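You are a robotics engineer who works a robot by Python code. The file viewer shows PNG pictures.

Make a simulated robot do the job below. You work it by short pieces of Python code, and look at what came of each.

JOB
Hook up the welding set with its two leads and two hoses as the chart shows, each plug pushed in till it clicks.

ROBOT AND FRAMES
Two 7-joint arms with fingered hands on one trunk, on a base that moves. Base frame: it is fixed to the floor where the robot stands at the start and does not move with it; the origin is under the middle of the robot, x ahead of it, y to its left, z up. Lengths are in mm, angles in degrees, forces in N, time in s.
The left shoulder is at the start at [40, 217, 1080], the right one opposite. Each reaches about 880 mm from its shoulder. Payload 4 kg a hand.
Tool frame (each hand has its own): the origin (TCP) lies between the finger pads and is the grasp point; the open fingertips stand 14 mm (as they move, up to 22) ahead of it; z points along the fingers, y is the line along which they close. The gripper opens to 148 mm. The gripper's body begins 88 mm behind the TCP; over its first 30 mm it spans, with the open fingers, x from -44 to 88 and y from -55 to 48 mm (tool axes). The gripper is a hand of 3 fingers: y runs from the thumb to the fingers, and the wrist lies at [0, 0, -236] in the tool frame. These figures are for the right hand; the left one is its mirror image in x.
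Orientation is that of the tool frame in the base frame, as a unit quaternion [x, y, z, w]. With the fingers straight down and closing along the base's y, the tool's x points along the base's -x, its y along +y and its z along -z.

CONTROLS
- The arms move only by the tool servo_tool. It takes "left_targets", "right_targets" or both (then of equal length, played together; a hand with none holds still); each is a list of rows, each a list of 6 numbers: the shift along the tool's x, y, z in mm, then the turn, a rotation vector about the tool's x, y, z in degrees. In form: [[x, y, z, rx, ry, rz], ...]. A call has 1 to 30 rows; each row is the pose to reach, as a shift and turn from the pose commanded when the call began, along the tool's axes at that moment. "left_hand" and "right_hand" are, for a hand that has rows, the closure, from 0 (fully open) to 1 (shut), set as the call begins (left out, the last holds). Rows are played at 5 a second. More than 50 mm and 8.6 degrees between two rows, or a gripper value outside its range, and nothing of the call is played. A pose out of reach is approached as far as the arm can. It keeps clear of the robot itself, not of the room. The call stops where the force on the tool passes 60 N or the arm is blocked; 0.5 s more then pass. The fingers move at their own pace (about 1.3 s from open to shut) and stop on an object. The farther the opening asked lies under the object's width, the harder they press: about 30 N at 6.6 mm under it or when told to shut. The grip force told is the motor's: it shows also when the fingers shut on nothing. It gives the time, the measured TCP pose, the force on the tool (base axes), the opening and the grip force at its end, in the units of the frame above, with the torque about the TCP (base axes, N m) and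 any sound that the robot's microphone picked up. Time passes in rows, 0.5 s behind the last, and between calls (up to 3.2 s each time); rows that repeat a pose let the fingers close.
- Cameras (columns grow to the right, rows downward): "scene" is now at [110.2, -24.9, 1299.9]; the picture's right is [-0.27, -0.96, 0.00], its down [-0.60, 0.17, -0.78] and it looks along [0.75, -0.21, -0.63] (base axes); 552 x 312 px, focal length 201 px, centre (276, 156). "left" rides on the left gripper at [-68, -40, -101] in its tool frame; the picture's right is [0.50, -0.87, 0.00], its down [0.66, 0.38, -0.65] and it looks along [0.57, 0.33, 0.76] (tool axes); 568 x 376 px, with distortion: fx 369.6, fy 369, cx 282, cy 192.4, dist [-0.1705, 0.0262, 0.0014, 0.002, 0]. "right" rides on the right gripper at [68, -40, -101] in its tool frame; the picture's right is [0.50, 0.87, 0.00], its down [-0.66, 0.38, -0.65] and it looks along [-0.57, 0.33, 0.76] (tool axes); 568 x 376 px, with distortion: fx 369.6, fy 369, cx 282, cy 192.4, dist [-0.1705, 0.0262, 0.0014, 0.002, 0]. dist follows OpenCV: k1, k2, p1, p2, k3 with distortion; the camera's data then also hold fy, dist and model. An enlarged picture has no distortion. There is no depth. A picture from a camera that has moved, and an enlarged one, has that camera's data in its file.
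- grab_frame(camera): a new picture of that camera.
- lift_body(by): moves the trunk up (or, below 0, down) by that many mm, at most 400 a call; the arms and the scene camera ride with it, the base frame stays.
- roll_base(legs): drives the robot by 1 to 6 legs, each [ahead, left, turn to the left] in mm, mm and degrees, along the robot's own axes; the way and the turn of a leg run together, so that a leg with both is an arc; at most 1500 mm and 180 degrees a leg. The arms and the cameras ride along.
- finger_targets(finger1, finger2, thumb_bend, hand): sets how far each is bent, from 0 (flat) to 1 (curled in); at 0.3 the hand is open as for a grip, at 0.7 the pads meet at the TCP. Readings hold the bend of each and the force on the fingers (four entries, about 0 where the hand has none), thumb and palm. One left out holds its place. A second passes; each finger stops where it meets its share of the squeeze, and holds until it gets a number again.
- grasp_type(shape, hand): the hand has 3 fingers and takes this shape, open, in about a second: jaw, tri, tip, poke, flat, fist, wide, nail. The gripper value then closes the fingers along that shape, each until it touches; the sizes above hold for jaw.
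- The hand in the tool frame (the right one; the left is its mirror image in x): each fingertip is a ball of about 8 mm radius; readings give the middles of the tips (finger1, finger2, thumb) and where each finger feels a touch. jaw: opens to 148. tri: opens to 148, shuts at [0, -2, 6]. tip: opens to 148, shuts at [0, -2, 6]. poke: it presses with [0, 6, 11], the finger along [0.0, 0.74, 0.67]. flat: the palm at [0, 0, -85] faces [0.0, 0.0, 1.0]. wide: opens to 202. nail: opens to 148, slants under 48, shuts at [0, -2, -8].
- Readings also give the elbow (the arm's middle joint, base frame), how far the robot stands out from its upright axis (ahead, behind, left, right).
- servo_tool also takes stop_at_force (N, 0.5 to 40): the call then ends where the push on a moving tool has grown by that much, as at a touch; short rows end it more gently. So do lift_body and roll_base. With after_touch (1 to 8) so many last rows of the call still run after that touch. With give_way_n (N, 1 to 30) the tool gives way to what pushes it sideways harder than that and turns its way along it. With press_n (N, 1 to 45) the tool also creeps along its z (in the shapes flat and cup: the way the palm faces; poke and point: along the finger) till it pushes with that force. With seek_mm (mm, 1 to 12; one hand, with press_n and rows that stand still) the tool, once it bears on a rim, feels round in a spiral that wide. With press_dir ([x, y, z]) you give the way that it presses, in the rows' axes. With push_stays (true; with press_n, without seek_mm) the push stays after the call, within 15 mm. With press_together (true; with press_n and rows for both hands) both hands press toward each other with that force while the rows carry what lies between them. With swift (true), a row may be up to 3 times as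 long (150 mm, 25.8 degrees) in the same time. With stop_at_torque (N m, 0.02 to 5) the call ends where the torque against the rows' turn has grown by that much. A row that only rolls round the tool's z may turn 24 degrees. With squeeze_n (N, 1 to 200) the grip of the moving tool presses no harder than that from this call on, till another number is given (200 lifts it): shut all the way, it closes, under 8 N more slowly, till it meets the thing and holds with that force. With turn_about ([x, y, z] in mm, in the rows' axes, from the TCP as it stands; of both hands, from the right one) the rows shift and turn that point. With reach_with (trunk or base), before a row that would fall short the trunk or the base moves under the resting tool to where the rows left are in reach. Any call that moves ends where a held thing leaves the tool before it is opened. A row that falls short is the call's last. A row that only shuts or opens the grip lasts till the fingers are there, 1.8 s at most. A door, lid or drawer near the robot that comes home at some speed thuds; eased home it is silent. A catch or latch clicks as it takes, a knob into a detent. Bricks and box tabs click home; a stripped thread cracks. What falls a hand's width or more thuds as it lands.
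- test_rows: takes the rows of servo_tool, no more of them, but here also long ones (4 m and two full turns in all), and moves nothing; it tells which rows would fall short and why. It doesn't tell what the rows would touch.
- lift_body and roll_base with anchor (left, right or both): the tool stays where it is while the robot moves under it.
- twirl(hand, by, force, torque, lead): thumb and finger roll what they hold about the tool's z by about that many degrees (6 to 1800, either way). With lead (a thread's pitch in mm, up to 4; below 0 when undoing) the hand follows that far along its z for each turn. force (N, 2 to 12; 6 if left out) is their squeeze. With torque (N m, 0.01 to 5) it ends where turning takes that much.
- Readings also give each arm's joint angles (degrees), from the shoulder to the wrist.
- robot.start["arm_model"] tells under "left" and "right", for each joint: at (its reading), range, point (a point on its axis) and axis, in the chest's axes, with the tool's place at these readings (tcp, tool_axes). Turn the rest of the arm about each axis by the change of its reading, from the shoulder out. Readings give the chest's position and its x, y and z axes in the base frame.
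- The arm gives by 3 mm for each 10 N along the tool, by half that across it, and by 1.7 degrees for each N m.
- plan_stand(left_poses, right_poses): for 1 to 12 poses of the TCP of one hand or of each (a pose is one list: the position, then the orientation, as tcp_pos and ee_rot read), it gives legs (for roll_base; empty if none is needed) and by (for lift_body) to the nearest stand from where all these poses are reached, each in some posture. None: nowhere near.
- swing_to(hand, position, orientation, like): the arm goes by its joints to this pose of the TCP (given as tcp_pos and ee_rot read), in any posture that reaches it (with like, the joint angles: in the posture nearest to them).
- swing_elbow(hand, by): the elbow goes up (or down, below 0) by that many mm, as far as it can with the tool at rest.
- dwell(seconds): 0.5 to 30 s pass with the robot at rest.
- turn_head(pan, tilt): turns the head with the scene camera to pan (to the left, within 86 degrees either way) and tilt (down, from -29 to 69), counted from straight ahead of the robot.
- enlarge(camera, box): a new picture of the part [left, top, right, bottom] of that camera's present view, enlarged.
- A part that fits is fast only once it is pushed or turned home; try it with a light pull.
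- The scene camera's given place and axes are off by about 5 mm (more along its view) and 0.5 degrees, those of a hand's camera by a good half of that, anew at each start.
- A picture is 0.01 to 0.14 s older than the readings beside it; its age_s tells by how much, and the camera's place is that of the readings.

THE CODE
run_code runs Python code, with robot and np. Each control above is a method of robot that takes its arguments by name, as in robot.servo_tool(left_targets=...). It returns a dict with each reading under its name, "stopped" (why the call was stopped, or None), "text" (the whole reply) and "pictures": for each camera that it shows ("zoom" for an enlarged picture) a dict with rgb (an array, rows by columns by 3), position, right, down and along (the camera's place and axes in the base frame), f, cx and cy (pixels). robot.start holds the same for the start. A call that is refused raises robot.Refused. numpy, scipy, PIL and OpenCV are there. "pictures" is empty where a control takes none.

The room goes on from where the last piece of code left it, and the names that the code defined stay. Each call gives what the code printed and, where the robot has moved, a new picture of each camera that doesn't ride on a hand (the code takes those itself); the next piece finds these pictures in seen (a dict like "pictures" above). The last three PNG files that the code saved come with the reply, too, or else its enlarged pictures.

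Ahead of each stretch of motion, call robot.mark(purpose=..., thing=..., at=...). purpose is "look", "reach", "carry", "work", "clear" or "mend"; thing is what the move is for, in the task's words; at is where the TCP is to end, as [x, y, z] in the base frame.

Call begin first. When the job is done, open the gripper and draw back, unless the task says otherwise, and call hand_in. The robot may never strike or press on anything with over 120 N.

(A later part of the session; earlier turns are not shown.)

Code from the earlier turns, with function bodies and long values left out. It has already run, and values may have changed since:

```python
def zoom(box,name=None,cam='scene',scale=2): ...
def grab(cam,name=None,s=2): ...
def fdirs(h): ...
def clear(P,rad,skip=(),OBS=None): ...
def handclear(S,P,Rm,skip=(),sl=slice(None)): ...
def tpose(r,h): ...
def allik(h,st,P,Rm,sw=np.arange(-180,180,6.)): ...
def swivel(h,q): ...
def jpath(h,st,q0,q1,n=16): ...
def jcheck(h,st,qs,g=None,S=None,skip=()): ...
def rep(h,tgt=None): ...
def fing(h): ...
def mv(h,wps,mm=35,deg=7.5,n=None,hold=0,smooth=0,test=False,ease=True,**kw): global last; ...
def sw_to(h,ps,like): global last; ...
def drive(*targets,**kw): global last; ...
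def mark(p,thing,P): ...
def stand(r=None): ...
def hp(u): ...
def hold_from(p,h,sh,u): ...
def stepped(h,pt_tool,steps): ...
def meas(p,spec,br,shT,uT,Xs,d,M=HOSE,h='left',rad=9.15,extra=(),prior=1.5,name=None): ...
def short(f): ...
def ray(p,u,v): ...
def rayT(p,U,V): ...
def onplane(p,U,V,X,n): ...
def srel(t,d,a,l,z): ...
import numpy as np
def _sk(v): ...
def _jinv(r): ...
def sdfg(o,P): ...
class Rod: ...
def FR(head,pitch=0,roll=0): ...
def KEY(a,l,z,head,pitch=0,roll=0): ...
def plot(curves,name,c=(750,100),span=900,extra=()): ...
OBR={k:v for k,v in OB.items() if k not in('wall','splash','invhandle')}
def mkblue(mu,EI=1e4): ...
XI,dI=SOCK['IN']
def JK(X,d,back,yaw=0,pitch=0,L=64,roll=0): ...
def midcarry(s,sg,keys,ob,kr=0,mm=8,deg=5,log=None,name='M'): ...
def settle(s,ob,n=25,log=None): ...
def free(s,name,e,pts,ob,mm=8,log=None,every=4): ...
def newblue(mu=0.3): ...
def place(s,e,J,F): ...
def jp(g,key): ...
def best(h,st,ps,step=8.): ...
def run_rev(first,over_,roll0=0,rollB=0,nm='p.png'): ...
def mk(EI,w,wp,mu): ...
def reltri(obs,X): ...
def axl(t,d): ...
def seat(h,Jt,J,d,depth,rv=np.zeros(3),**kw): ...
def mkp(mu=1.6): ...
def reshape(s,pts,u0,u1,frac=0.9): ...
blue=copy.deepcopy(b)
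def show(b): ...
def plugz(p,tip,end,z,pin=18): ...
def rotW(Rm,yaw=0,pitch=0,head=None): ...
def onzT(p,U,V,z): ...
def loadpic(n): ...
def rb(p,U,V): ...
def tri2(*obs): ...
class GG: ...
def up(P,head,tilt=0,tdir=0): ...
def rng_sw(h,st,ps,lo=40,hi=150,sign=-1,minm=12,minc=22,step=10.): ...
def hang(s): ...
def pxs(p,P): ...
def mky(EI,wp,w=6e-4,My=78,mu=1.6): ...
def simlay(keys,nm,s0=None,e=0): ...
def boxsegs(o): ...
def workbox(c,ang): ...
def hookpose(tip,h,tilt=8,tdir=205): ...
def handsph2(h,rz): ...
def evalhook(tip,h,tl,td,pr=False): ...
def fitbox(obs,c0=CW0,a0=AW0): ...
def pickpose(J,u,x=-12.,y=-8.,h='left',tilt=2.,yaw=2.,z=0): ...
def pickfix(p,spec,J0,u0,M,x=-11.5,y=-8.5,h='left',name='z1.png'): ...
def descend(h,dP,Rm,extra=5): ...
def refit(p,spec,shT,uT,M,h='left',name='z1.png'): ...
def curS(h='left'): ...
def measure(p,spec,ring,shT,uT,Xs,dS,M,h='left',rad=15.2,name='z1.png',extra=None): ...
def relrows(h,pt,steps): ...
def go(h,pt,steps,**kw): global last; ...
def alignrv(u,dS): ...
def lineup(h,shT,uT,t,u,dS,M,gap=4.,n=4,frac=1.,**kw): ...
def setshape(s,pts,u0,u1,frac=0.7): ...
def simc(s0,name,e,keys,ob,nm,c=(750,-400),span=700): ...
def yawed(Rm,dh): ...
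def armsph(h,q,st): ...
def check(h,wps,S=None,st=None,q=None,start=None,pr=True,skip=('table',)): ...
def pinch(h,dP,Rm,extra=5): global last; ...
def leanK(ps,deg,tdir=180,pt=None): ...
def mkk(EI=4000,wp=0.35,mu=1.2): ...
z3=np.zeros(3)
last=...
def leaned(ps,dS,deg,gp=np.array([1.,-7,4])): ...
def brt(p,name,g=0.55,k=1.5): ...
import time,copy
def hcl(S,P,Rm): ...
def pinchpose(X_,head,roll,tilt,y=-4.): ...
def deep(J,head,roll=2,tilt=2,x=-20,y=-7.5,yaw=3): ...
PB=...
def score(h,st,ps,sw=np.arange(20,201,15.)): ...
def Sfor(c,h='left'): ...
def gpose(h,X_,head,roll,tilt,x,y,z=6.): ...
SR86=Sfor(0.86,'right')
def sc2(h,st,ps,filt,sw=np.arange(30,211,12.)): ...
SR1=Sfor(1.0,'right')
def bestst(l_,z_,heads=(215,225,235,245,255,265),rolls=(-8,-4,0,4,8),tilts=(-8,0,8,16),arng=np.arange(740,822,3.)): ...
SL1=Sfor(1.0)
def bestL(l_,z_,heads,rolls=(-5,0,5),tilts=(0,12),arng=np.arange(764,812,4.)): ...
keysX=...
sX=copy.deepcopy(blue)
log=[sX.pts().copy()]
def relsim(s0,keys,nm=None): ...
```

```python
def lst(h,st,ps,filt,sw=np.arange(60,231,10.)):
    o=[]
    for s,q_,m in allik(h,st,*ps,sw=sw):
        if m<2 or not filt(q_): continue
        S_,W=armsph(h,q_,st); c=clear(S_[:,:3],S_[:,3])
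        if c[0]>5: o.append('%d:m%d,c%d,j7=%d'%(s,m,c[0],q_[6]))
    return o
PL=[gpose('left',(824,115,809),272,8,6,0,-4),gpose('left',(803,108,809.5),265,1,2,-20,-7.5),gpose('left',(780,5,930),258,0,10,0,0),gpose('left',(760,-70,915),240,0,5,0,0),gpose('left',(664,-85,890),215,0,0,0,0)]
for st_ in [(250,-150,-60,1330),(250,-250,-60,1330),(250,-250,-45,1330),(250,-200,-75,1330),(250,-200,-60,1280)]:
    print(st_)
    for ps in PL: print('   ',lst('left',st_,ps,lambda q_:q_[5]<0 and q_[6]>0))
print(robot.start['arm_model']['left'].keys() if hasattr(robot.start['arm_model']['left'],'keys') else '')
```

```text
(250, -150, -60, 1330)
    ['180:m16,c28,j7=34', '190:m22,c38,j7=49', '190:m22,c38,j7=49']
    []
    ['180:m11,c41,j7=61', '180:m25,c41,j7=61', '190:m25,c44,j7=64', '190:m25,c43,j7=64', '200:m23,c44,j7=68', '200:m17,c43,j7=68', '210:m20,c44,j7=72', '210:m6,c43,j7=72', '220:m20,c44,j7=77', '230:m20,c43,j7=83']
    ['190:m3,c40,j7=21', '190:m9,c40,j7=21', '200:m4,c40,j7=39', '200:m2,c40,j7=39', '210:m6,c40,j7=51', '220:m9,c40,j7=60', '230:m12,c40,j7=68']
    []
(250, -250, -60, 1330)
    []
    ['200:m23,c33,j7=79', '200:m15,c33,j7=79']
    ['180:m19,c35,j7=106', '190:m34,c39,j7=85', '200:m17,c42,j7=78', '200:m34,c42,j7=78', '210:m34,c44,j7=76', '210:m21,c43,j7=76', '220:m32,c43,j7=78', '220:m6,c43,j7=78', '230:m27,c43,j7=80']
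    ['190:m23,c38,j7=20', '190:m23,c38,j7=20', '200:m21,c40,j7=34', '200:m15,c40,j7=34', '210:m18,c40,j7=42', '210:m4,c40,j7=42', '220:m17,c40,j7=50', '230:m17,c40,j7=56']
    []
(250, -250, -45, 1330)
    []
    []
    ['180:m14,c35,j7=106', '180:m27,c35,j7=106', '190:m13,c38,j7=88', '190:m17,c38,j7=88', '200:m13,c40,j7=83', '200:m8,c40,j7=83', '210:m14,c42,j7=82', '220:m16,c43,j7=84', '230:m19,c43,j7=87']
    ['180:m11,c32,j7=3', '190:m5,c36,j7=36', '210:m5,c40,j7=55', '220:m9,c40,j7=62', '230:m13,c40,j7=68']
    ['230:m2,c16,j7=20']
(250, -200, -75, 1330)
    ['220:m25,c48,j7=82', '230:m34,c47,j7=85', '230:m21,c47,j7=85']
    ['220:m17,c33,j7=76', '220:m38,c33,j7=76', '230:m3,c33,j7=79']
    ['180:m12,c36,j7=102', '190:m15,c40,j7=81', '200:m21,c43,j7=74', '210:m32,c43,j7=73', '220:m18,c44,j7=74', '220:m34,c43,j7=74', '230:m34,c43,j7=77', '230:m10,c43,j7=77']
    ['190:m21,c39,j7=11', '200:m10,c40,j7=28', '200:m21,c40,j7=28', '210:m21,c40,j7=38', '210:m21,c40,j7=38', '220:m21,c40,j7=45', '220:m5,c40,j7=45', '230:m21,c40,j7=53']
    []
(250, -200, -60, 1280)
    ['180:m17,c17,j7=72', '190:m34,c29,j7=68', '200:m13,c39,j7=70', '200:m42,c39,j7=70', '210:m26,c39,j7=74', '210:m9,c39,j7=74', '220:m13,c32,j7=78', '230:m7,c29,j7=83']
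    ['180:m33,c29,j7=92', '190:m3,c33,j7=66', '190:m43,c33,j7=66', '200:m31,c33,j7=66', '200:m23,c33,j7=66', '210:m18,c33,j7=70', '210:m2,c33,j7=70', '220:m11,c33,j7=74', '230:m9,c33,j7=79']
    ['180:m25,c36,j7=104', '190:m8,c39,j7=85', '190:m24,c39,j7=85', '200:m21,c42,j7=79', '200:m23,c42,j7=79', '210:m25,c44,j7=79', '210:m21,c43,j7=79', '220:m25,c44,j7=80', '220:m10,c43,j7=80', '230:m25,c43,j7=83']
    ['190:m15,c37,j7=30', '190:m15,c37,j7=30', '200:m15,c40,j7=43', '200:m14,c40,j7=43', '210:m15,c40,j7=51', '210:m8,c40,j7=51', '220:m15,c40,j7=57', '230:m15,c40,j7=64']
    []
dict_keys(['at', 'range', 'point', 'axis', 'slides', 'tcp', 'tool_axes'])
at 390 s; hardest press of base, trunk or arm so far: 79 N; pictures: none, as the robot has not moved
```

```python
def lst(h,st,ps,filt,sw=np.arange(40,201,10.),minc=12):
    o={}
    for s,q_,m in allik(h,st,*ps,sw=sw):
        if m<3 or not filt(q_): continue
        S_,W=armsph(h,q_,st); c=clear(S_[:,:3],S_[:,3])
        if c[0]>minc and (s not in o or m>o[s][0]): o[int(s)]=(int(m),int(c[0]),int(q_[5]),int(q_[6]))
    return ' '.join('%d:m%d,c%d,[%d,%d]'%(s,*v) for s,v in o.items())
PL={'pinch':gpose('left',(823,92,809),290,9,6,0,-4),'deep':gpose('left',(804,105,809.5),278,2,2,-20,-7.5),'gap':gpose('left',(780,5,930),270,0,5,0,0),'g2':gpose('left',(770,-70,915),255,-5,-10,0,0),'g3':gpose('left',(690,-75,915),230,-12,-5,0,0),'g4':gpose('left',(600,-85,900),215,-12,-8,0,0),'pull':gpose('left',(505,-180,890),212,0,0,0,0),'t2':PB['t2'],'line':PB['line'],'in':PB['in']}
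for k,ps in PL.items(): print(k,handclear(SL1,*ps,skip=('table',)),end='; ')
for st_ in [(220,300,-80,1330),(220,400,-80,1330),(220,350,-60,1330)]:
    print('\n',st_)
    for k,ps in PL.items(): print('   ',k,lst('left',st_,ps,lambda q_:q_[5]>0,sw=np.arange(40,201,15.)))
```

```text
pinch (10.0, 'torch', 21); deep (7.0, 'torch', 26); gap (-3.3, 'cooler', 18); g2 (23.1, 'inverter', 22); g3 (16.6, 'inverter', 22); g4 (7.8, 'inverter', 25); pull (28.6, 'inverter', 32); t2 (38.9, 'board', 5); line (10.1, 'torch', 11); in (0.0, 'torch', 11); 
 (220, 300, -80, 1330)
    pinch 130:m27,c26,[49,126]
    deep 130:m34,c31,[45,102]
    gap 100:m37,c32,[78,79] 115:m23,c34,[63,87] 145:m7,c33,[32,95] 160:m7,c30,[18,88] 175:m4,c25,[9,39]
    g2 100:m42,c13,[96,47] 115:m32,c33,[83,52] 130:m11,c34,[72,53]
    g3 
    g4 130:m9,c18,[67,45]
    pull 115:m26,c29,[66,59] 130:m11,c74,[53,63]
    t2 130:m4,c32,[57,6]
    line 
    in 

 (220, 400, -80, 1330)
    pinch 130:m23,c20,[47,121]
    deep 130:m23,c20,[46,94]
    gap 100:m44,c26,[77,75] 115:m28,c31,[64,80] 130:m4,c29,[51,82]
    g2 
    g3 
    g4 130:m14,c21,[79,22]
    pull 70:m17,c32,[98,20] 85:m34,c38,[89,26] 100:m39,c51,[81,30] 115:m29,c69,[73,32] 130:m14,c89,[65,32]
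    t2 115:m23,c14,[65,-23] 130:m7,c61,[50,-13]
    line 130:m4,c13,[56,-113]
    in 130:m4,c34,[74,-111]

 (220, 350, -60, 1330)
    pinch 130:m16,c13,[47,114]
    deep 130:m16,c12,[47,87]
    gap 100:m47,c21,[77,70] 115:m28,c27,[65,74] 130:m11,c25,[53,75]
    g2 
    g3 
    g4 100:m27,c12,[100,9] 115:m25,c22,[93,11] 130:m14,c34,[86,11]
    pull 55:m6,c80,[96,7] 70:m12,c80,[92,11] 85:m12,c83,[87,14] 100:m12,c88,[82,16] 115:m10,c96,[78,17] 130:m9,c106,[74,16]
    t2 115:m21,c23,[65,-30] 130:m9,c68,[50,-22]
    line 130:m5,c23,[53,-120]
    in 130:m4,c42,[71,-117]
at 390 s; hardest press of base, trunk or arm so far: 79 N; pictures: none, as the robot has not moved
```

```python
PR={'pinch':gpose('right',(823,90,809),250,9,4,0,-4),'deep':gpose('right',(814,105,809.5),245,0,2,-20,-7.5),'gap':gpose('right',(781,5,936),235,0,5,0,0),'g2':gpose('right',(780,-65,925),228,0,5,0,0),'g3':gpose('right',(690,-88,890),210,0,0,0,0),'g4':gpose('right',(590,-85,880),200,0,0,0,0)}
for k,ps in PR.items(): print(k,handclear(SR1,*ps,skip=('table',)),end='; ')
for st_ in [(180,-200,70,1330),(180,-200,70,1250),(200,-120,55,1300),(150,-120,80,1300)]:
    print('\n',st_)
    for k,ps in PR.items(): print('   ',k,lst('right',st_,ps,lambda q_:q_[5]<0,sw=np.arange(40,201,20.)))
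print(lst('right',(180,-200,70,1330),PR['pinch'],lambda q_:q_[5]>0,sw=np.arange(40,201,20.)))
print(robot.start['arm_model']['right']['range'],robot.start['arm_model']['right']['at'],robot.start['arm_model']['left']['at'])
```

```text
pinch (11.6, 'cooler', 11); deep (6.6, 'cooler', 26); gap (7.0, 'cooler', 4); g2 (23.6, 'cooler', 32); g3 (19.2, 'chartbase', 18); g4 (17.9, 'chartbase', 18); 
 (180, -200, 70, 1330)
    pinch 60:m50,c13,[-99,119] 80:m49,c24,[-89,122] 100:m49,c19,[-78,122]
    deep 
    gap 80:m16,c40,[-111,155] 100:m22,c42,[-90,149] 120:m14,c42,[-70,142]
    g2 80:m12,c28,[-111,159] 100:m18,c57,[-89,153] 120:m8,c57,[-68,147] 140:m8,c57,[-48,138] 160:m8,c52,[-30,121]
    g3 120:m3,c24,[-64,-168]
    g4 100:m11,c24,[-91,-135] 120:m11,c33,[-72,-128]

 (180, -200, 70, 1250)
    pinch 100:m40,c33,[-87,131] 120:m28,c28,[-72,127]
    deep 
    gap 100:m18,c43,[-97,153] 120:m8,c42,[-76,143] 140:m17,c39,[-57,130] 160:m10,c35,[-41,110]
    g2 100:m14,c57,[-95,157] 120:m23,c57,[-73,148] 140:m29,c57,[-53,136] 160:m16,c50,[-35,116] 200:m5,c30,[-32,41]
    g3 100:m6,c24,[-90,-165] 120:m3,c24,[-67,-168] 140:m3,c24,[-45,-168] 160:m9,c24,[-23,-162] 180:m3,c18,[-7,-91]
    g4 

 (200, -120, 55, 1300)
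    pinch 80:m42,c20,[-96,129] 100:m42,c33,[-82,129] 120:m27,c20,[-67,126]
    deep 
    gap 80:m12,c27,[-115,159] 100:m20,c43,[-92,151] 120:m13,c43,[-71,143]
    g2 80:m9,c17,[-115,162] 100:m16,c57,[-91,155] 120:m7,c57,[-69,148] 140:m6,c57,[-49,138] 160:m8,c52,[-30,121]
    g3 120:m3,c24,[-66,-168] 160:m3,c24,[-26,-148]
    g4 100:m4,c12,[-95,-134] 120:m4,c33,[-75,-128]

 (150, -120, 80, 1300)
    pinch 80:m47,c17,[-97,124] 100:m47,c28,[-81,124]
    deep 
    gap 80:m22,c32,[-116,149] 100:m17,c35,[-93,141] 120:m37,c36,[-71,134] 140:m40,c37,[-51,123] 160:m27,c36,[-33,105] 200:m11,c28,[-29,26]
    g2 80:m17,c19,[-115,148] 100:m23,c57,[-92,141] 120:m36,c56,[-70,135] 140:m39,c52,[-50,126] 160:m33,c47,[-31,109] 200:m17,c35,[-25,17]
    g3 180:m20,c18,[-13,-111]
    g4 60:m3,c33,[-143,-156] 80:m3,c19,[-117,-160] 140:m3,c33,[-59,-141] 160:m3,c33,[-46,-121] 180:m3,c24,[-41,-90]
80:m15,c24,[89,-110] 100:m35,c19,[78,-102]
[[-66.0, 170.0], [-23.0, 147.0], [-147.0, 147.0], [2.0, 144.0], [-164.0, 164.0], [-164.0, 164.0], [-172.0, 172.0]] [-12.83, 146.46, 42.96, 87.54, -81.52, 130.32, 76.94] [135.76, 16.45, -106.59, 66.39, -98.66, 133.8, -90.31]
at 390 s; hardest press of base, trunk or arm so far: 79 N; pictures: none, as the robot has not moved
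```

```python
sY=copy.deepcopy(blue); sY.carry('h',1,keysX[:5]+[KEY(670,-95,860,210,3),KEY(560,-90,850,198,0)],OBR,mm=12,deg=6,kr=300)
ra=relsim(sY,[KEY(480,-85,845,195),KEY(440,-80,845,195),KEY(425,-80,845,195),KEY(455,-40,820,190)],'z1.png')
rb_=relsim(sY,[KEY(480,-85,845,195),KEY(455,-85,845,195),KEY(480,-40,820,190)],'z2.png')
rc_=relsim(sY,[KEY(500,-140,845,205),KEY(475,-155,845,208),KEY(480,-90,820,195)],'z3.png')
```

```text
J [480. -85. 845.] dir (195.0, 0.0) F [ 3.3  1.9 -0.5] M(roll,pitch,yaw) [-14. -18.  37.] max 43 4.0 contacts ['torch'] self 0
J [440. -80. 845.] dir (195.0, 0.0) F [25.2 12.3 -3.6] M(roll,pitch,yaw) [-20. -27.  40.] max 53 31.1 contacts ['table', 'torch'] self 0
J [425. -80. 845.] dir (195.0, 0.0) F [33.  15.5 -4.6] M(roll,pitch,yaw) [-21. -27.  38.] max 52 77.5 contacts ['table', 'torch'] self 0
J [455. -40. 820.] dir (190.0, 0.0) F [-0.9  0.   0.1] M(roll,pitch,yaw) [-11.  32.   9.] max 41 3.9 contacts ['table', 'torch'] self 0
settled: ends [(array([854., 173., 860.]), (336.4, 0.2)), (array([451., 125., 788.]), (156.8, -18.9))] {'A': (array([-0.9, -1.8, -0.9]), array([-59., -47.,  38.]))} ['table', 'torch'] 0
J [480. -85. 845.] dir (195.0, 0.0) F [ 3.3  1.9 -0.5] M(roll,pitch,yaw) [-14. -18.  37.] max 43 4.0 contacts ['torch'] self 0
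J [455. -85. 845.] dir (195.0, 0.0) F [10.8  5.4 -1.5] M(roll,pitch,yaw) [-17. -24.  38.] max 50 15.4 contacts ['torch'] self 0
J [480. -40. 820.] dir (190.0, 0.0) F [0.3 0.1 0. ] M(roll,pitch,yaw) [-9. 10.  7.] max 36 2.9 contacts ['table', 'torch'] self 0
settled: ends [(array([855., 173., 860.]), (336.2, 0.0)), (array([520.,  27., 813.]), (179.7, -9.6))] {'A': (array([-0.4, -0.2,  0.3]), array([-46.,  20., -21.]))} ['table'] 0
J [ 500. -140.  845.] dir (205.0, 0.0) F [ 2.7  2.3 -0.4] M(roll,pitch,yaw) [-18. -17.  34.] max 42 3.7 contacts ['torch'] self 0
J [ 475. -155.  845.] dir (208.0, 0.0) F [ 7.1  5.6 -1. ] M(roll,pitch,yaw) [-25. -21.  34.] max 49 11.9 contacts ['torch'] self 0
J [480. -90. 820.] dir (195.0, 0.0) F [0.2 0.2 0. ] M(roll,pitch,yaw) [-14.  10.   9.] max 38 3.0 contacts ['table', 'torch'] self 0
settled: ends [(array([855., 173., 860.]), (336.3, 0.1)), (array([494.,  -3., 805.]), (180.6, -13.5))] {'A': (array([-0.4, -0.5,  0. ]), array([-48.,   1.,  -1.]))} ['table'] 0
at 390 s; hardest press of base, trunk or arm so far: 79 N; pictures: z1.png, z2.png, z3.png
```

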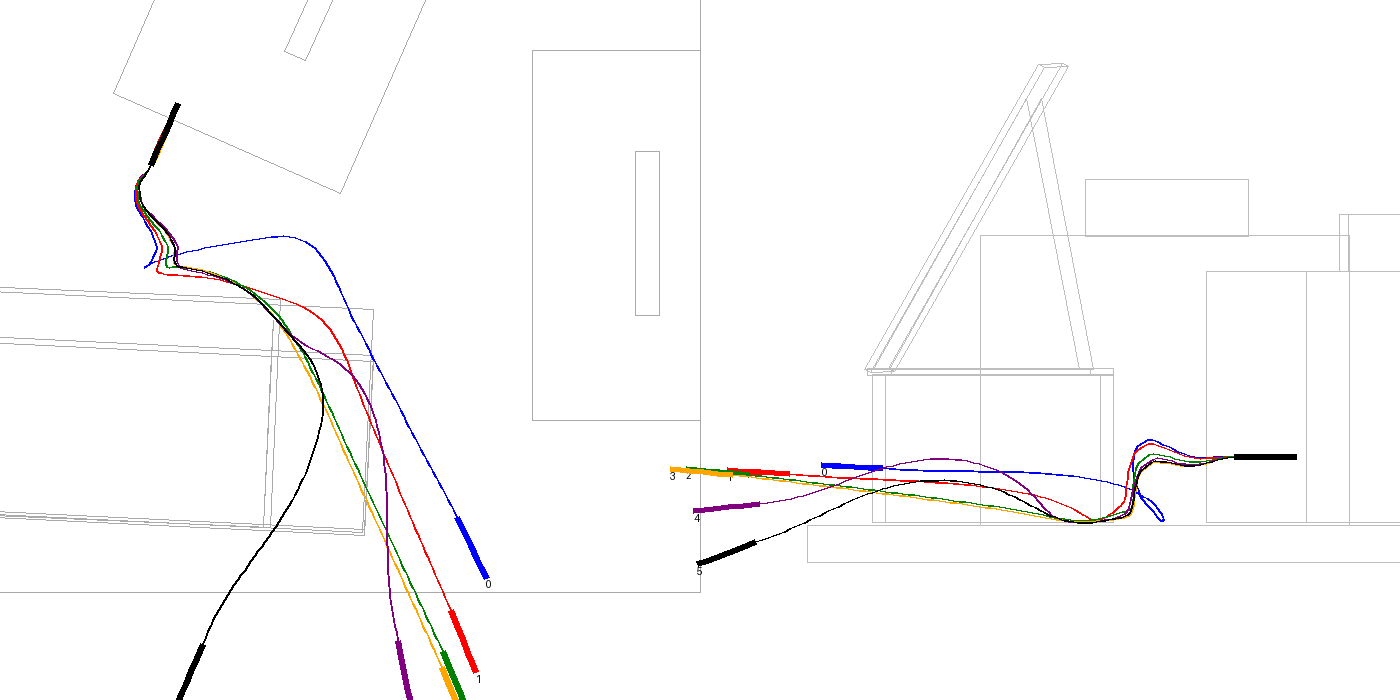

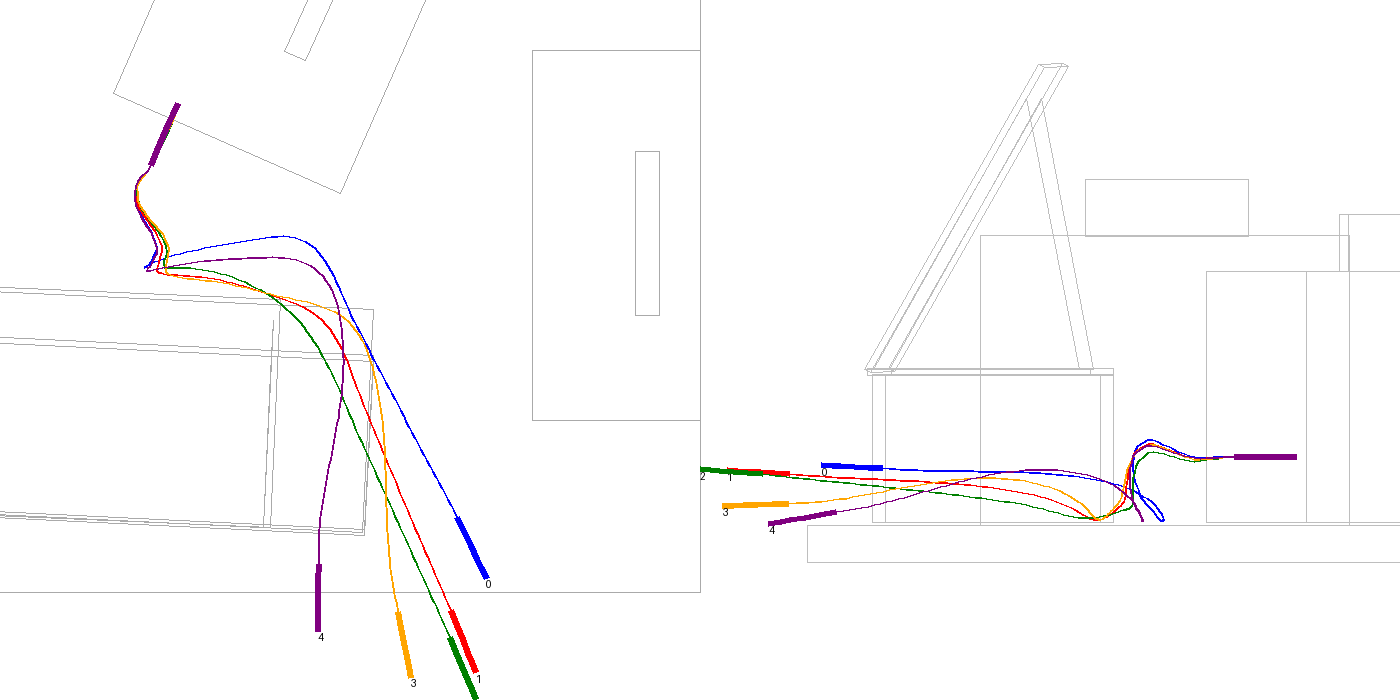

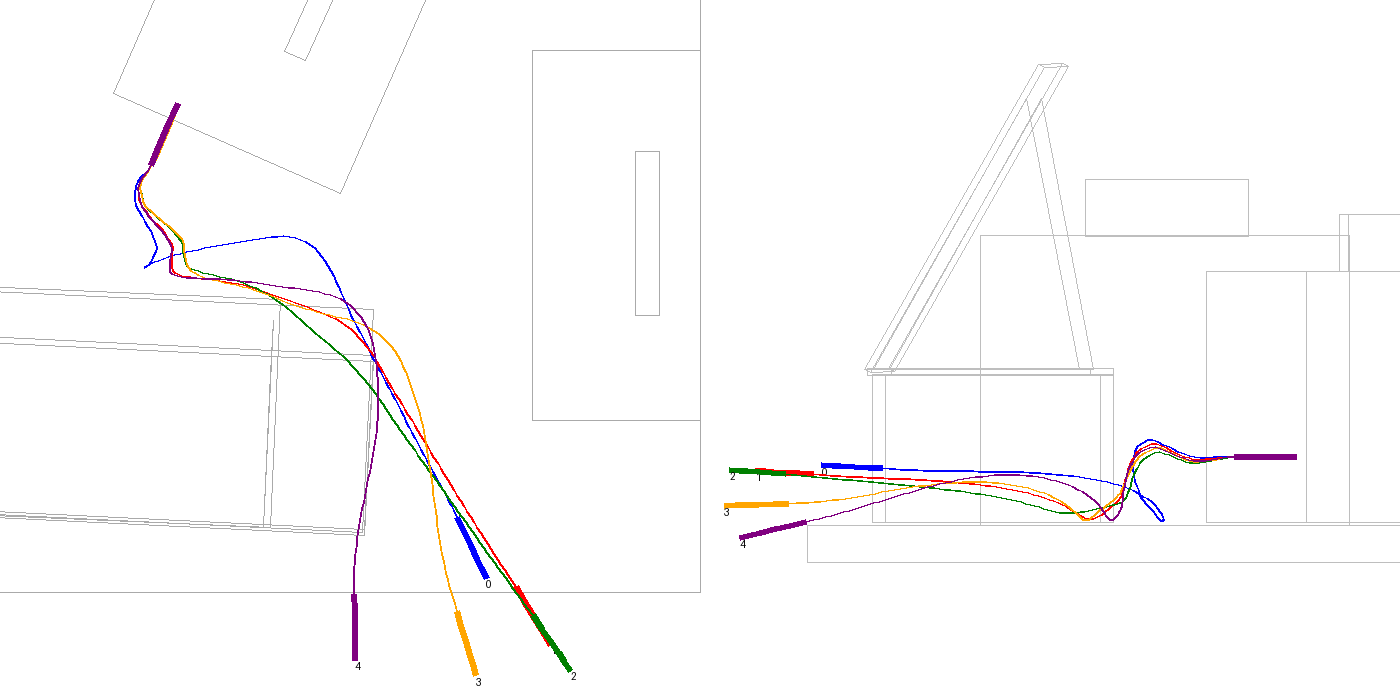

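```python
PR={'hover':gpose('right',(812,100,900),250,5,4,0,-4),'pinch':gpose('right',(823,90,809),250,9,4,0,-4),'neck':gpose('right',(806,85,809),245,2,2,0,-6),'gap':gpose('right',(781,5,936),235,0,5,0,0),'g2':gpose('right',(780,-65,925),228,0,5,0,0),'g3':gpose('right',(690,-88,890),210,0,0,0,0)}
sws=np.arange(50,151,10.)
def prof(h,st,ps,sg=1):
    o={}
    for s,q_,m in allik(h,st,*ps,sw=sws):
        if q_[5]*sg<0 or m<6: continue
        S_,W=armsph(h,q_,st); o[int(s)]=max(o.get(int(s),-99),int(clear(S_[:,:3],S_[:,3])[0]))
    return np.array([o.get(int(s),-99) for s in sws])
res_=[]
for a_ in (180,215):
    for l_ in (-280,-230,-180):
        for hh in (60,80):
            for z_ in (1230,1290):
                st_=(a_,l_,hh,z_); pr_=np.array([prof('right',st_,PR[k]) for k in ('pinch','neck','gap')]).min(0); res_.append(((pr_>=15).sum(),np.clip(pr_,0,25).sum(),st_,pr_.tolist()))
res_.sort(key=lambda x:(-x[1])); 
for r_ in res_[:10]: print(r_)
print(tpose(last,'right'),swivel('right',np.array(last['right_joint angles'])))
```

```text
(np.int64(4), np.int64(92), (180, -230, 80, 1290), [-99, -99, -99, 11, 17, 17, 17, 17, 10, 3, -99])
(np.int64(5), np.int64(90), (180, -180, 80, 1290), [-99, -99, -99, 5, 17, 17, 17, 17, 17, -99, -99])
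(np.int64(4), np.int64(90), (215, -280, 80, 1290), [-99, -99, -99, 11, 17, 17, 17, -99, 17, 11, -99])
(np.int64(5), np.int64(89), (215, -230, 80, 1290), [-99, -99, -99, 4, 17, 17, 17, 17, 17, -99, -99])
(np.int64(5), np.int64(85), (215, -180, 80, 1290), [-99, -99, -99, -1, 17, 17, 17, 17, 17, -99, -99])
(np.int64(5), np.int64(84), (215, -230, 60, 1290), [-99, -99, -4, 17, 17, 17, 17, 16, -99, -99, -99])
(np.int64(4), np.int64(79), (180, -230, 80, 1230), [-99, -99, -99, -15, 11, 17, 17, 17, 17, -99, -99])
(np.int64(3), np.int64(78), (180, -280, 80, 1230), [-99, -99, -99, -9, 13, 17, 17, 17, 14, -99, -99])
(np.int64(4), np.int64(77), (215, -180, 60, 1290), [-99, -99, -99, 9, 17, 17, 17, 17, -99, -99, -99])
(np.int64(4), np.int64(75), (215, -180, 60, 1230), [-99, -99, -99, -15, 7, 17, 17, 17, 17, -99, -99])
(array([ 436.5, -282.3, 1380.7]), array([[-1., -0., -0.],
       [-0.,  1.,  0.],
       [ 0.,  0., -1.]])) 120.49684568035534
at 390 s; hardest press of base, trunk or arm so far: 79 N; pictures: none, as the robot has not moved
```

```python
P_,R_=tpose(last,'left')
mark('clear','black lead plug in POWER',P_-dI*25-R_[:,2]*55)
last=robot.servo_tool(left_targets=relrows('left',z3,[(dI*1.5,z3),(dI*0.5,z3),(-dI*2-R_[:,2]*6,z3),(-dI*7-R_[:,2]*22,z3),(-dI*16-R_[:,2]*42,z3),(-dI*25-R_[:,2]*55,z3)]),left_hand=0.76)
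rep('left'); fing('left')
L1=zoom([200,100,520,312],None,'left'); brt(L1,'z1.png',0.8,1.8)
ok=not last['stopped'] and np.linalg.norm(last['left_contact_force'])<3 and last.get('heard') is None
print(ok)
if ok:
    mark('reach','blue hose, free plug behind the torch box',np.array([563,49,1440.]))
    last=robot.lift_body(by=62)
    drive((200,-215,72))
    rep('left'); rep('right'); print(stand())
```

```text
left stop None t 391.9 P [475.9 282.1 912.4] F [1.  0.2 0.1] T [-0. -0. -0.] q [  90.   67. -111.  133.   83.  -82.   -4.] sw 103 elbow [ 281.  521. 1220.] 
  >> left joints allow a turn about the tool's z of: [170.0, -170.0]
  >> hardest press of base, trunk or arm so far: 79 N
  >> stops so far: 2
left tips [[-21.4, 13.3, 6.3], [22.3, 12.1, 4.9], [0.5, -25.0, 6.3]] bend [0.61, 0.61, 0.6] ff [0.0, 0.1, 0.1, 0.1, 0.1, 0.0] w 35.4 gf 0.0
True
stand [ 194.7 -211.6   70.4 1293.7] None chest [ 196.  -207.8 1293.7] [0.0011, 0.0032, 1.0] []
left stop None t 397.1 P [ 42.5 271.3 976.3] F [-0.2  0.3  0.7] T [ 0.  0. -0.] q [  91.   67. -112.  133.   83.  -81.   -4.] sw 103 elbow [-246.  168. 1287.] 
  >> hardest press of base, trunk or arm so far: 79 N
  >> stops so far: 2
right stop None t 397.1 P [ 563.5   44.9 1444.2] F [-0.9 -0.  -0.3] T [-0.  0. -0.] q [-13. 146.  43.  89. -80. 128.  79.] sw 121 elbow [ 622. -223. 1595.] 
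  >> hardest press of base, trunk or arm so far: 79 N
  >> stops so far: 2
(np.float64(194.6641769356342), np.float64(-211.5697933119362), np.float64(70.4060609972165), np.float64(1293.7))
at 397 s; hardest press of base, trunk or arm so far: 79 N; pictures: scene, z1.png
```

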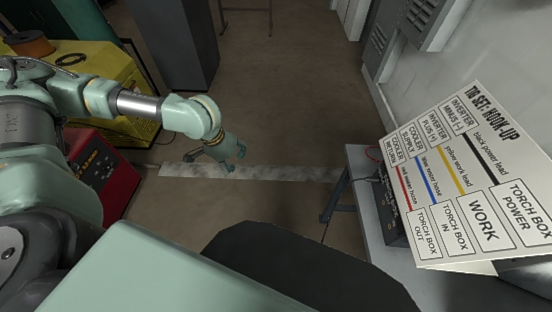

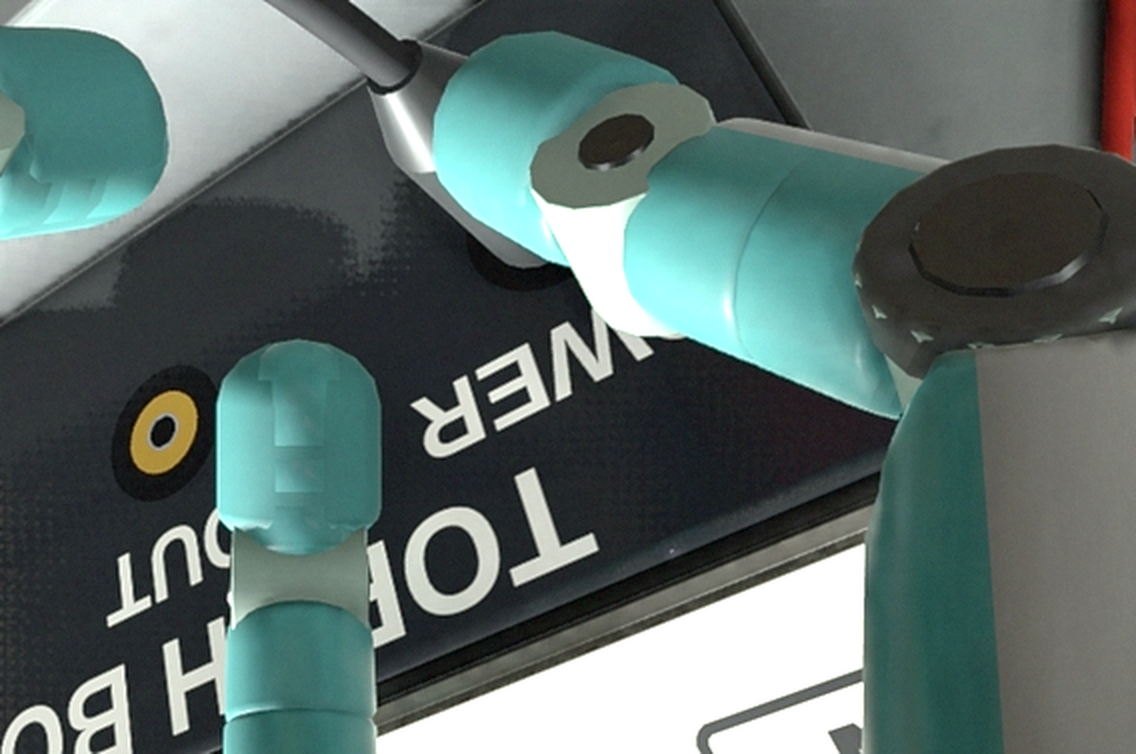

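```python
mark('look','blue hose, free plug behind the torch box',tpose(last,'right')[0])
last=robot.turn_head(pan=-48,tilt=50)
p=grab('scene','z1.png')
st=stand(); P_,R_=tpose(last,'right'); q=np.array(last['right_joint angles'])
h0=np.degrees(np.arctan2(-R_[1,0],-R_[0,0])); print('fwd heading',h0)
way=[gpose('right',(680,50,1380),h0+60,0,0,0,0,0),gpose('right',(775,65,1250),h0+125,0,0,0,0,0),gpose('right',(800,85,1120),240,0,0,0,0,0),gpose('right',(803,95,1050),248,0,2,0,0,0)]
o=check('right',way,S=Sfor(0.5,'right'))
o=check('right',way+[gpose('right',(808,98,900),250,3,4,0,-4)],S=SR86)
pr_=grab('right','z2.png')
```

```text
fwd heading 70.75544309229733
check {'err': 0.3, 'arm': (88.8, 'board', 12, 39), 'hand': (35.2, 'board', 18, 32), 'marg': 3} [-61. 124.  39.  83. -92.  82. -97.] sw 120
check {'err': 42.1, 'arm': (26.6, 'board', 11, 49), 'hand': (7.7, 'torch', 18, 49), 'marg': 3} [-63. 142.   1.  88. -51.  31. -93.] sw 163
at 399 s; hardest press of base, trunk or arm so far: 79 N; pictures: scene, z1.png, z2.png
```

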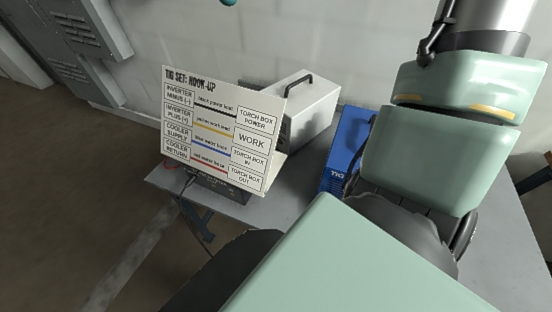

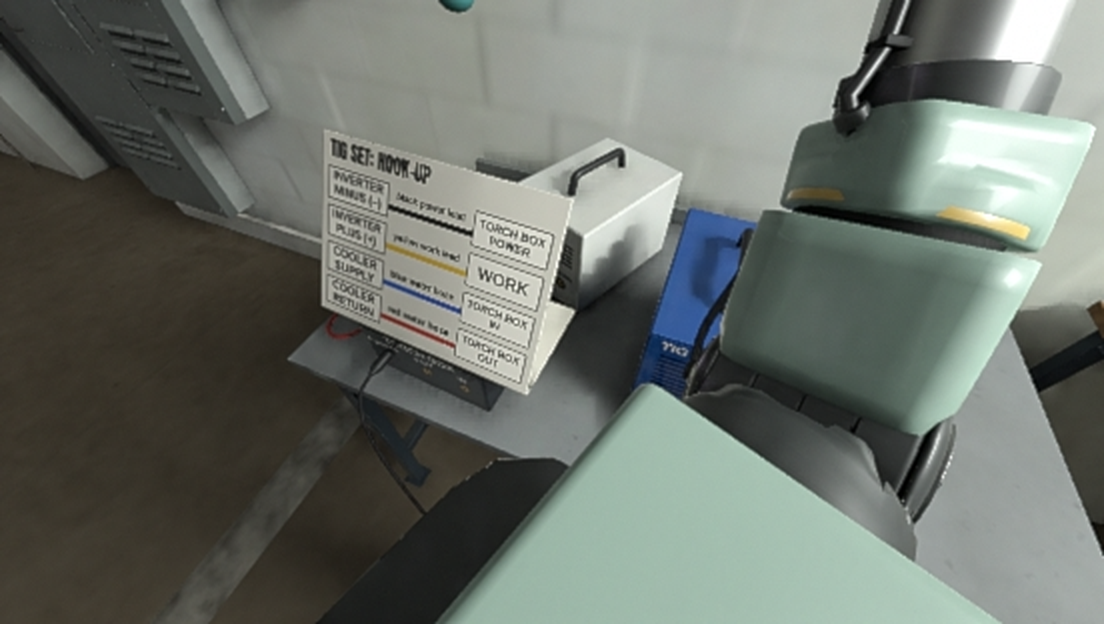

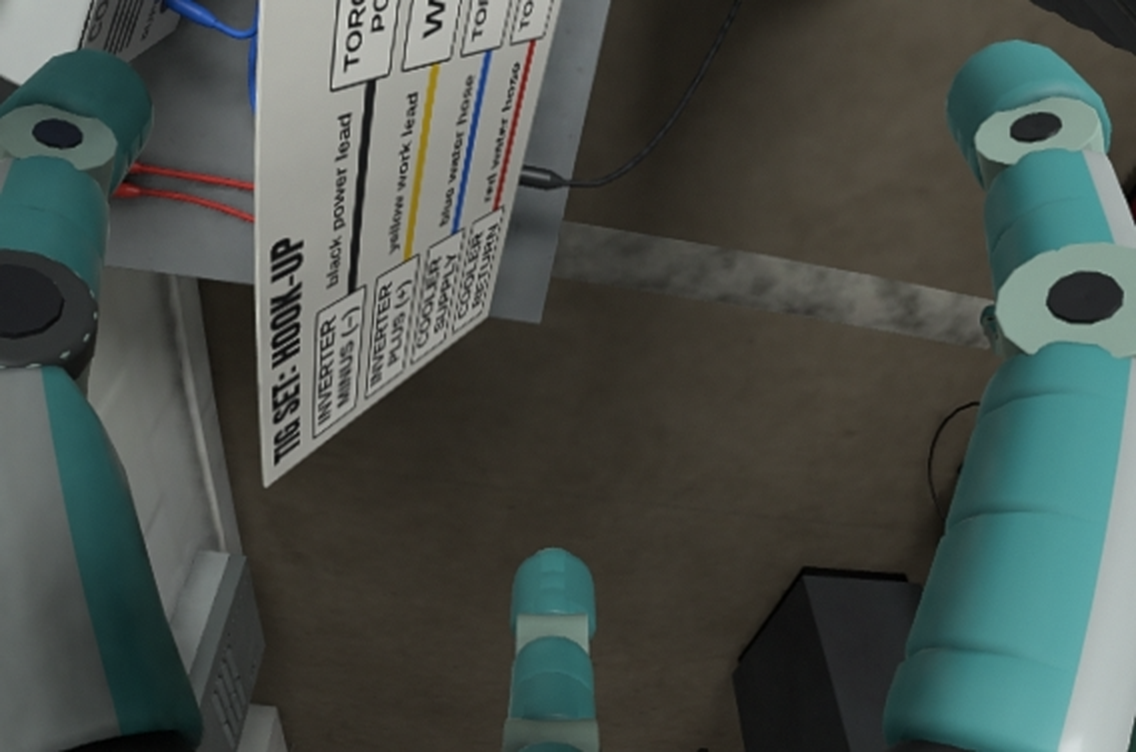

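```python
for nm,ps in (('top',gpose('right',(790,60,1300),245,0,0,0,0,0)),('mid',gpose('right',(800,85,1120),245,0,0,0,0,0)),('pinch',PR['pinch'])):
    print(nm)
    for s,q_,m in allik('right',st,*ps,sw=np.arange(80,141,20.)):
        if q_[5]>0 and m>0: S_,W=armsph('right',q_,st); print('  ',int(s),q_.round(0),round(m),clear(S_[:,:3],S_[:,3]))
```

```text
top
   80 [ 125.   60.  -99.   77. -143.  154. -132.] 10 (206.1, 'board', 4)
   80 [ -55.  120.   81.   77. -143.  154. -132.] 10 (206.2, 'board', 4)
   100 [ 144.   56. -132.   77. -110.  128. -117.] 15 (241.5, 'board', 4)
   100 [ -36.  124.   48.   77. -110.  128. -117.] 23 (241.5, 'board', 4)
   120 [ -26.  133.   23.   77.  -86.  110. -114.] 14 (266.0, 'board', 3)
   140 [ -22.  144.    4.   77.  -65.   97. -118.] 3 (272.2, 'inverter', 0)
mid
   80 [  89.   66.  -77.   86. -137.  128. -110.] 27 (119.4, 'board', 9)
   100 [ 117.   64. -118.   86. -111.  105.  -99.] 29 (139.4, 'board', 11)
   100 [ -63.  116.   62.   86. -111.  105.  -99.] 3 (139.4, 'board', 11)
   120 [-46. 124.  31.  86. -89.  86. -96.] 20 (139.6, 'board', 12)
   140 [-40. 135.  10.  86. -67.  70. -99.] 12 (139.7, 'board', 12)
pinch
   80 [  48.   48.  -59.   62. -150.   97. -108.] 14 (19.2, 'inverter', 6)
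   100 [  61.   51.  -87.   62. -130.   83.  -98.] 34 (33.3, 'cooler', 12)
   120 [  74.   49. -115.   62. -109.   69.  -91.] 32 (24.1, 'board', 7)
   140 [  84.   44. -140.   62.  -87.   55.  -89.] 7 (6.0, 'board', 7)
at 399 s; hardest press of base, trunk or arm so far: 79 N; pictures: none, as the robot has not moved
```

```python
q=np.array(last['right_joint angles']); Sopen=handsph2('right',{k:(82,6.) for k in fdirs('right')})
cands=[]
for Pt in [(790,60,1300),(800,70,1250),(780,0,1300),(780,-40,1250),(800,85,1200)]:
    ps=gpose('right',Pt,245,0,0,0,0,0)
    for s,q_,m in allik('right',st,*ps,sw=np.arange(90,121,10.)):
        if q_[5]>0 and m>8 and q_[0]>0:
            ca,ch,pl=jcheck('right',st,jpath('right',st,q,q_,20),S=Sopen); dev=np.linalg.norm(pl[:,:3]-np.linspace(pl[0,:3],pl[-1,:3],20),axis=1).max()
            print(Pt,int(s),q_.round(0),round(m),ca,ch,round(dev),'minz',pl[:,2].min().round()); cands.append((Pt,s,q_,pl))
print(cands[1][3][::2,:3].round(0))
```

```text
(790, 60, 1300) 90 [ 136.   59. -116.   77. -124.  139. -122.] 25 (153.2, 'invhandle', 6, 13) (47.3, 'board', 7, 15) 257 minz 1212.0
(790, 60, 1300) 100 [ 144.   56. -132.   77. -110.  128. -117.] 15 (151.0, 'invhandle', 6, 13) (23.9, 'board', 7, 15) 251 minz 1202.0
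(800, 70, 1250) 90 [ 128.   61. -113.   79. -123.  132. -116.] 32 (148.9, 'invhandle', 6, 14) (33.2, 'board', 14, 17) 254 minz 1187.0
(800, 70, 1250) 100 [ 137.   59. -129.   79. -110.  121. -112.] 18 (149.5, 'invhandle', 6, 13) (18.7, 'board', 14, 17) 250 minz 1176.0
(780, 0, 1300) 90 [ 152.   65. -132.   89. -119.  137. -118.] 15 (161.6, 'invhandle', 6, 13) (52.2, 'board', 14, 16) 241 minz 1220.0
(800, 85, 1200) 90 [ 118.   63. -107.   82. -123.  125. -110.] 39 (144.2, 'invhandle', 6, 14) (15.8, 'board', 14, 19) 254 minz 1159.0
(800, 85, 1200) 100 [ 129.   60. -124.   82. -110.  114. -106.] 23 (144.4, 'invhandle', 6, 14) (12.2, 'board', 15, 18) 252 minz 1148.0
[[ 564.   40. 1446.]
 [ 663.  -30. 1462.]
 [ 739.  -99. 1434.]
 [ 788. -138. 1373.]
 [ 809. -135. 1301.]
 [ 807.  -95. 1241.]
 [ 790.  -39. 1208.]
 [ 771.   14. 1202.]
 [ 764.   52. 1222.]
 [ 776.   65. 1267.]]
at 399 s; hardest press of base, trunk or arm so far: 79 N; pictures: none, as the robot has not moved
```

```python
ps=gpose('right',(800,40,1335),245,0,0,0,0,0)
sol=[(s,q_,m) for s,q_,m in allik('right',st,*ps,sw=np.array([92.])) if q_[5]>0 and q_[0]>0]; print(sol)
q1=sol[0][1]
ca,ch,pl=jcheck('right',st,jpath('right',st,q,q1,20),S=Sopen); print(ca,ch,pl[:,2].min())
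way=[gpose('right',(800,70,1220),246,0,0,0,0,0),gpose('right',(803,95,1050),248,0,2,0,0,0),gpose('right',(808,98,900),250,3,4,0,-4)]
o=check('right',way,S=SR86,q=q1,start=ps)
if ca[0]>60 and ch[0]>50:
    mark('reach','blue hose, free plug behind the torch box',ps[0])
    try:
        sw_to('right',ps,q1)
    except robot.Refused as e: print('refused',e)
    pr_=grab('right','z1.png')
```

```text
[(np.float64(92.0), array([ 143.7,   56.9, -124.1,   72.8, -124.2,  143.2, -129.6]), 20.757012609870685)]
(154.2, 'invhandle', 6, 13) (60.7, 'board', 7, 15) 1220.7886512843008
check {'err': 0.3, 'arm': (41.5, 'board', 9, 29), 'hand': (7.7, 'torch', 18, 29), 'marg': 23} [  82.   57. -108.   72. -113.   83.  -97.] sw 109
right stop None t 405.2 P [ 802.4   40.9 1333.2] F [-0.3 -0.3  0.1] T [-0.  0.  0.] q [ 146.   57. -126.   74. -122.  142. -129.] sw 93 elbow [ 734. -214. 1463.] err [ 2.4  0.9 -1.8] 0.04
  >> hardest press of base, trunk or arm so far: 79 N
  >> stops so far: 2
at 405 s; hardest press of base, trunk or arm so far: 79 N; pictures: scene, z1.png
```

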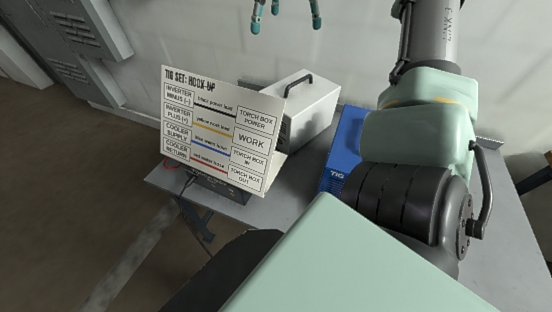

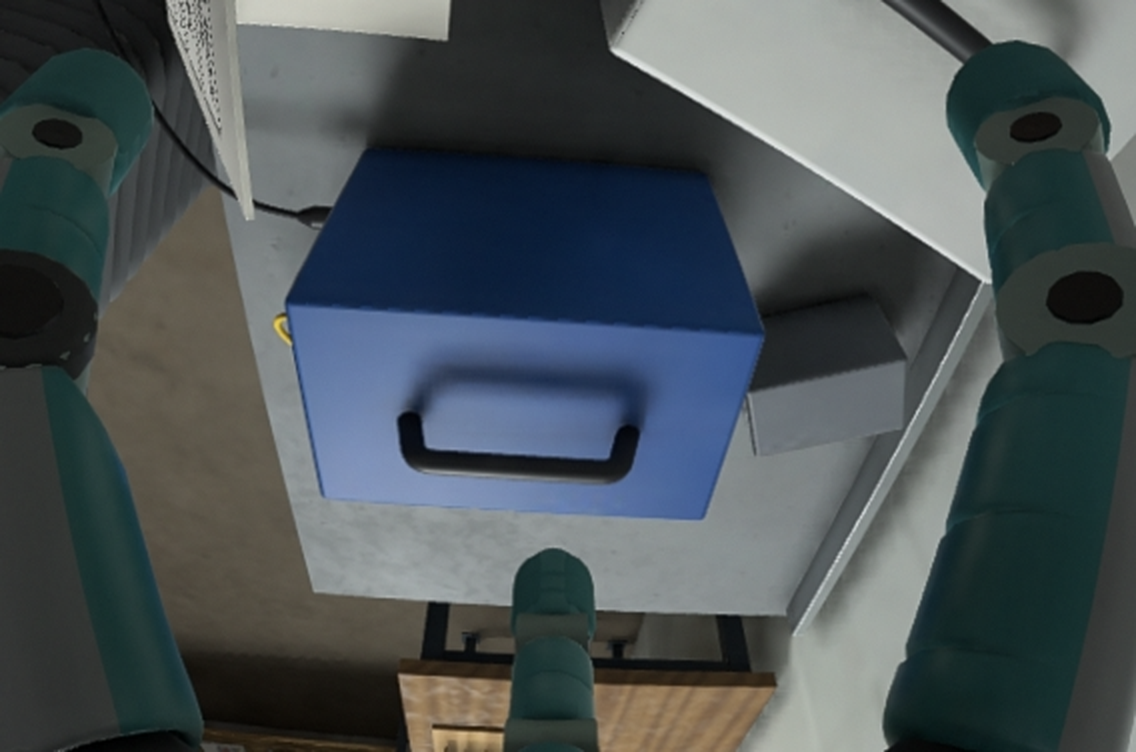

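```python
way=[gpose('right',(815,70,1220),246,0,0,0,0,0),gpose('right',(808,98,1100),248,0,1,0,0,0),gpose('right',(807,104,1000),248,0,2,0,0,0)]
o=check('right',way,S=Sfor(0.7,'right'))
if o['ok'] and o['hand'][0]>10:
    mark('reach','blue hose, free plug behind the torch box',way[-1][0])
    mv('right',way,mm=35,right_hand=0.84)
    fing('right')
    R1=grab('right'); brt(R1,'z1.png',0.8,1.4)
    R2=zoom([120,0,420,199],None,'right'); brt(R2,'z2.png',0.8,1.5)
```

```text
check {'err': 0.3, 'arm': (65.9, 'board', 11, 23), 'hand': (29.1, 'cooler', 11, 23), 'marg': 23} [  95.   60. -110.   78. -111.   92.  -98.] sw 104
right stop None t 408.9 P [ 807.9  103.3 1001.7] F [0.6 0.  0.6] T [-0.  0.  0.] q [  96.   62. -110.   81. -112.   93.  -98.] sw 103 elbow [ 768. -161. 1306.] err [ 0.9 -0.7  1.7] 0.32
  >> right joints allow a turn about the tool's z of: [280.0, -70.0]
  >> hardest press of base, trunk or arm so far: 79 N
  >> stops so far: 2
right tips [[15.8, 9.9, 5.3], [-16.3, 10.2, 6.1], [0.0, -18.3, 6.3]] bend [0.64, 0.64, 0.64] ff [0.1, 0.0, 0.0, 0.1, 0.0, 0.0] w 23.9 gf 0.1
at 409 s; hardest press of base, trunk or arm so far: 79 N; pictures: scene, z1.png, z2.png
```

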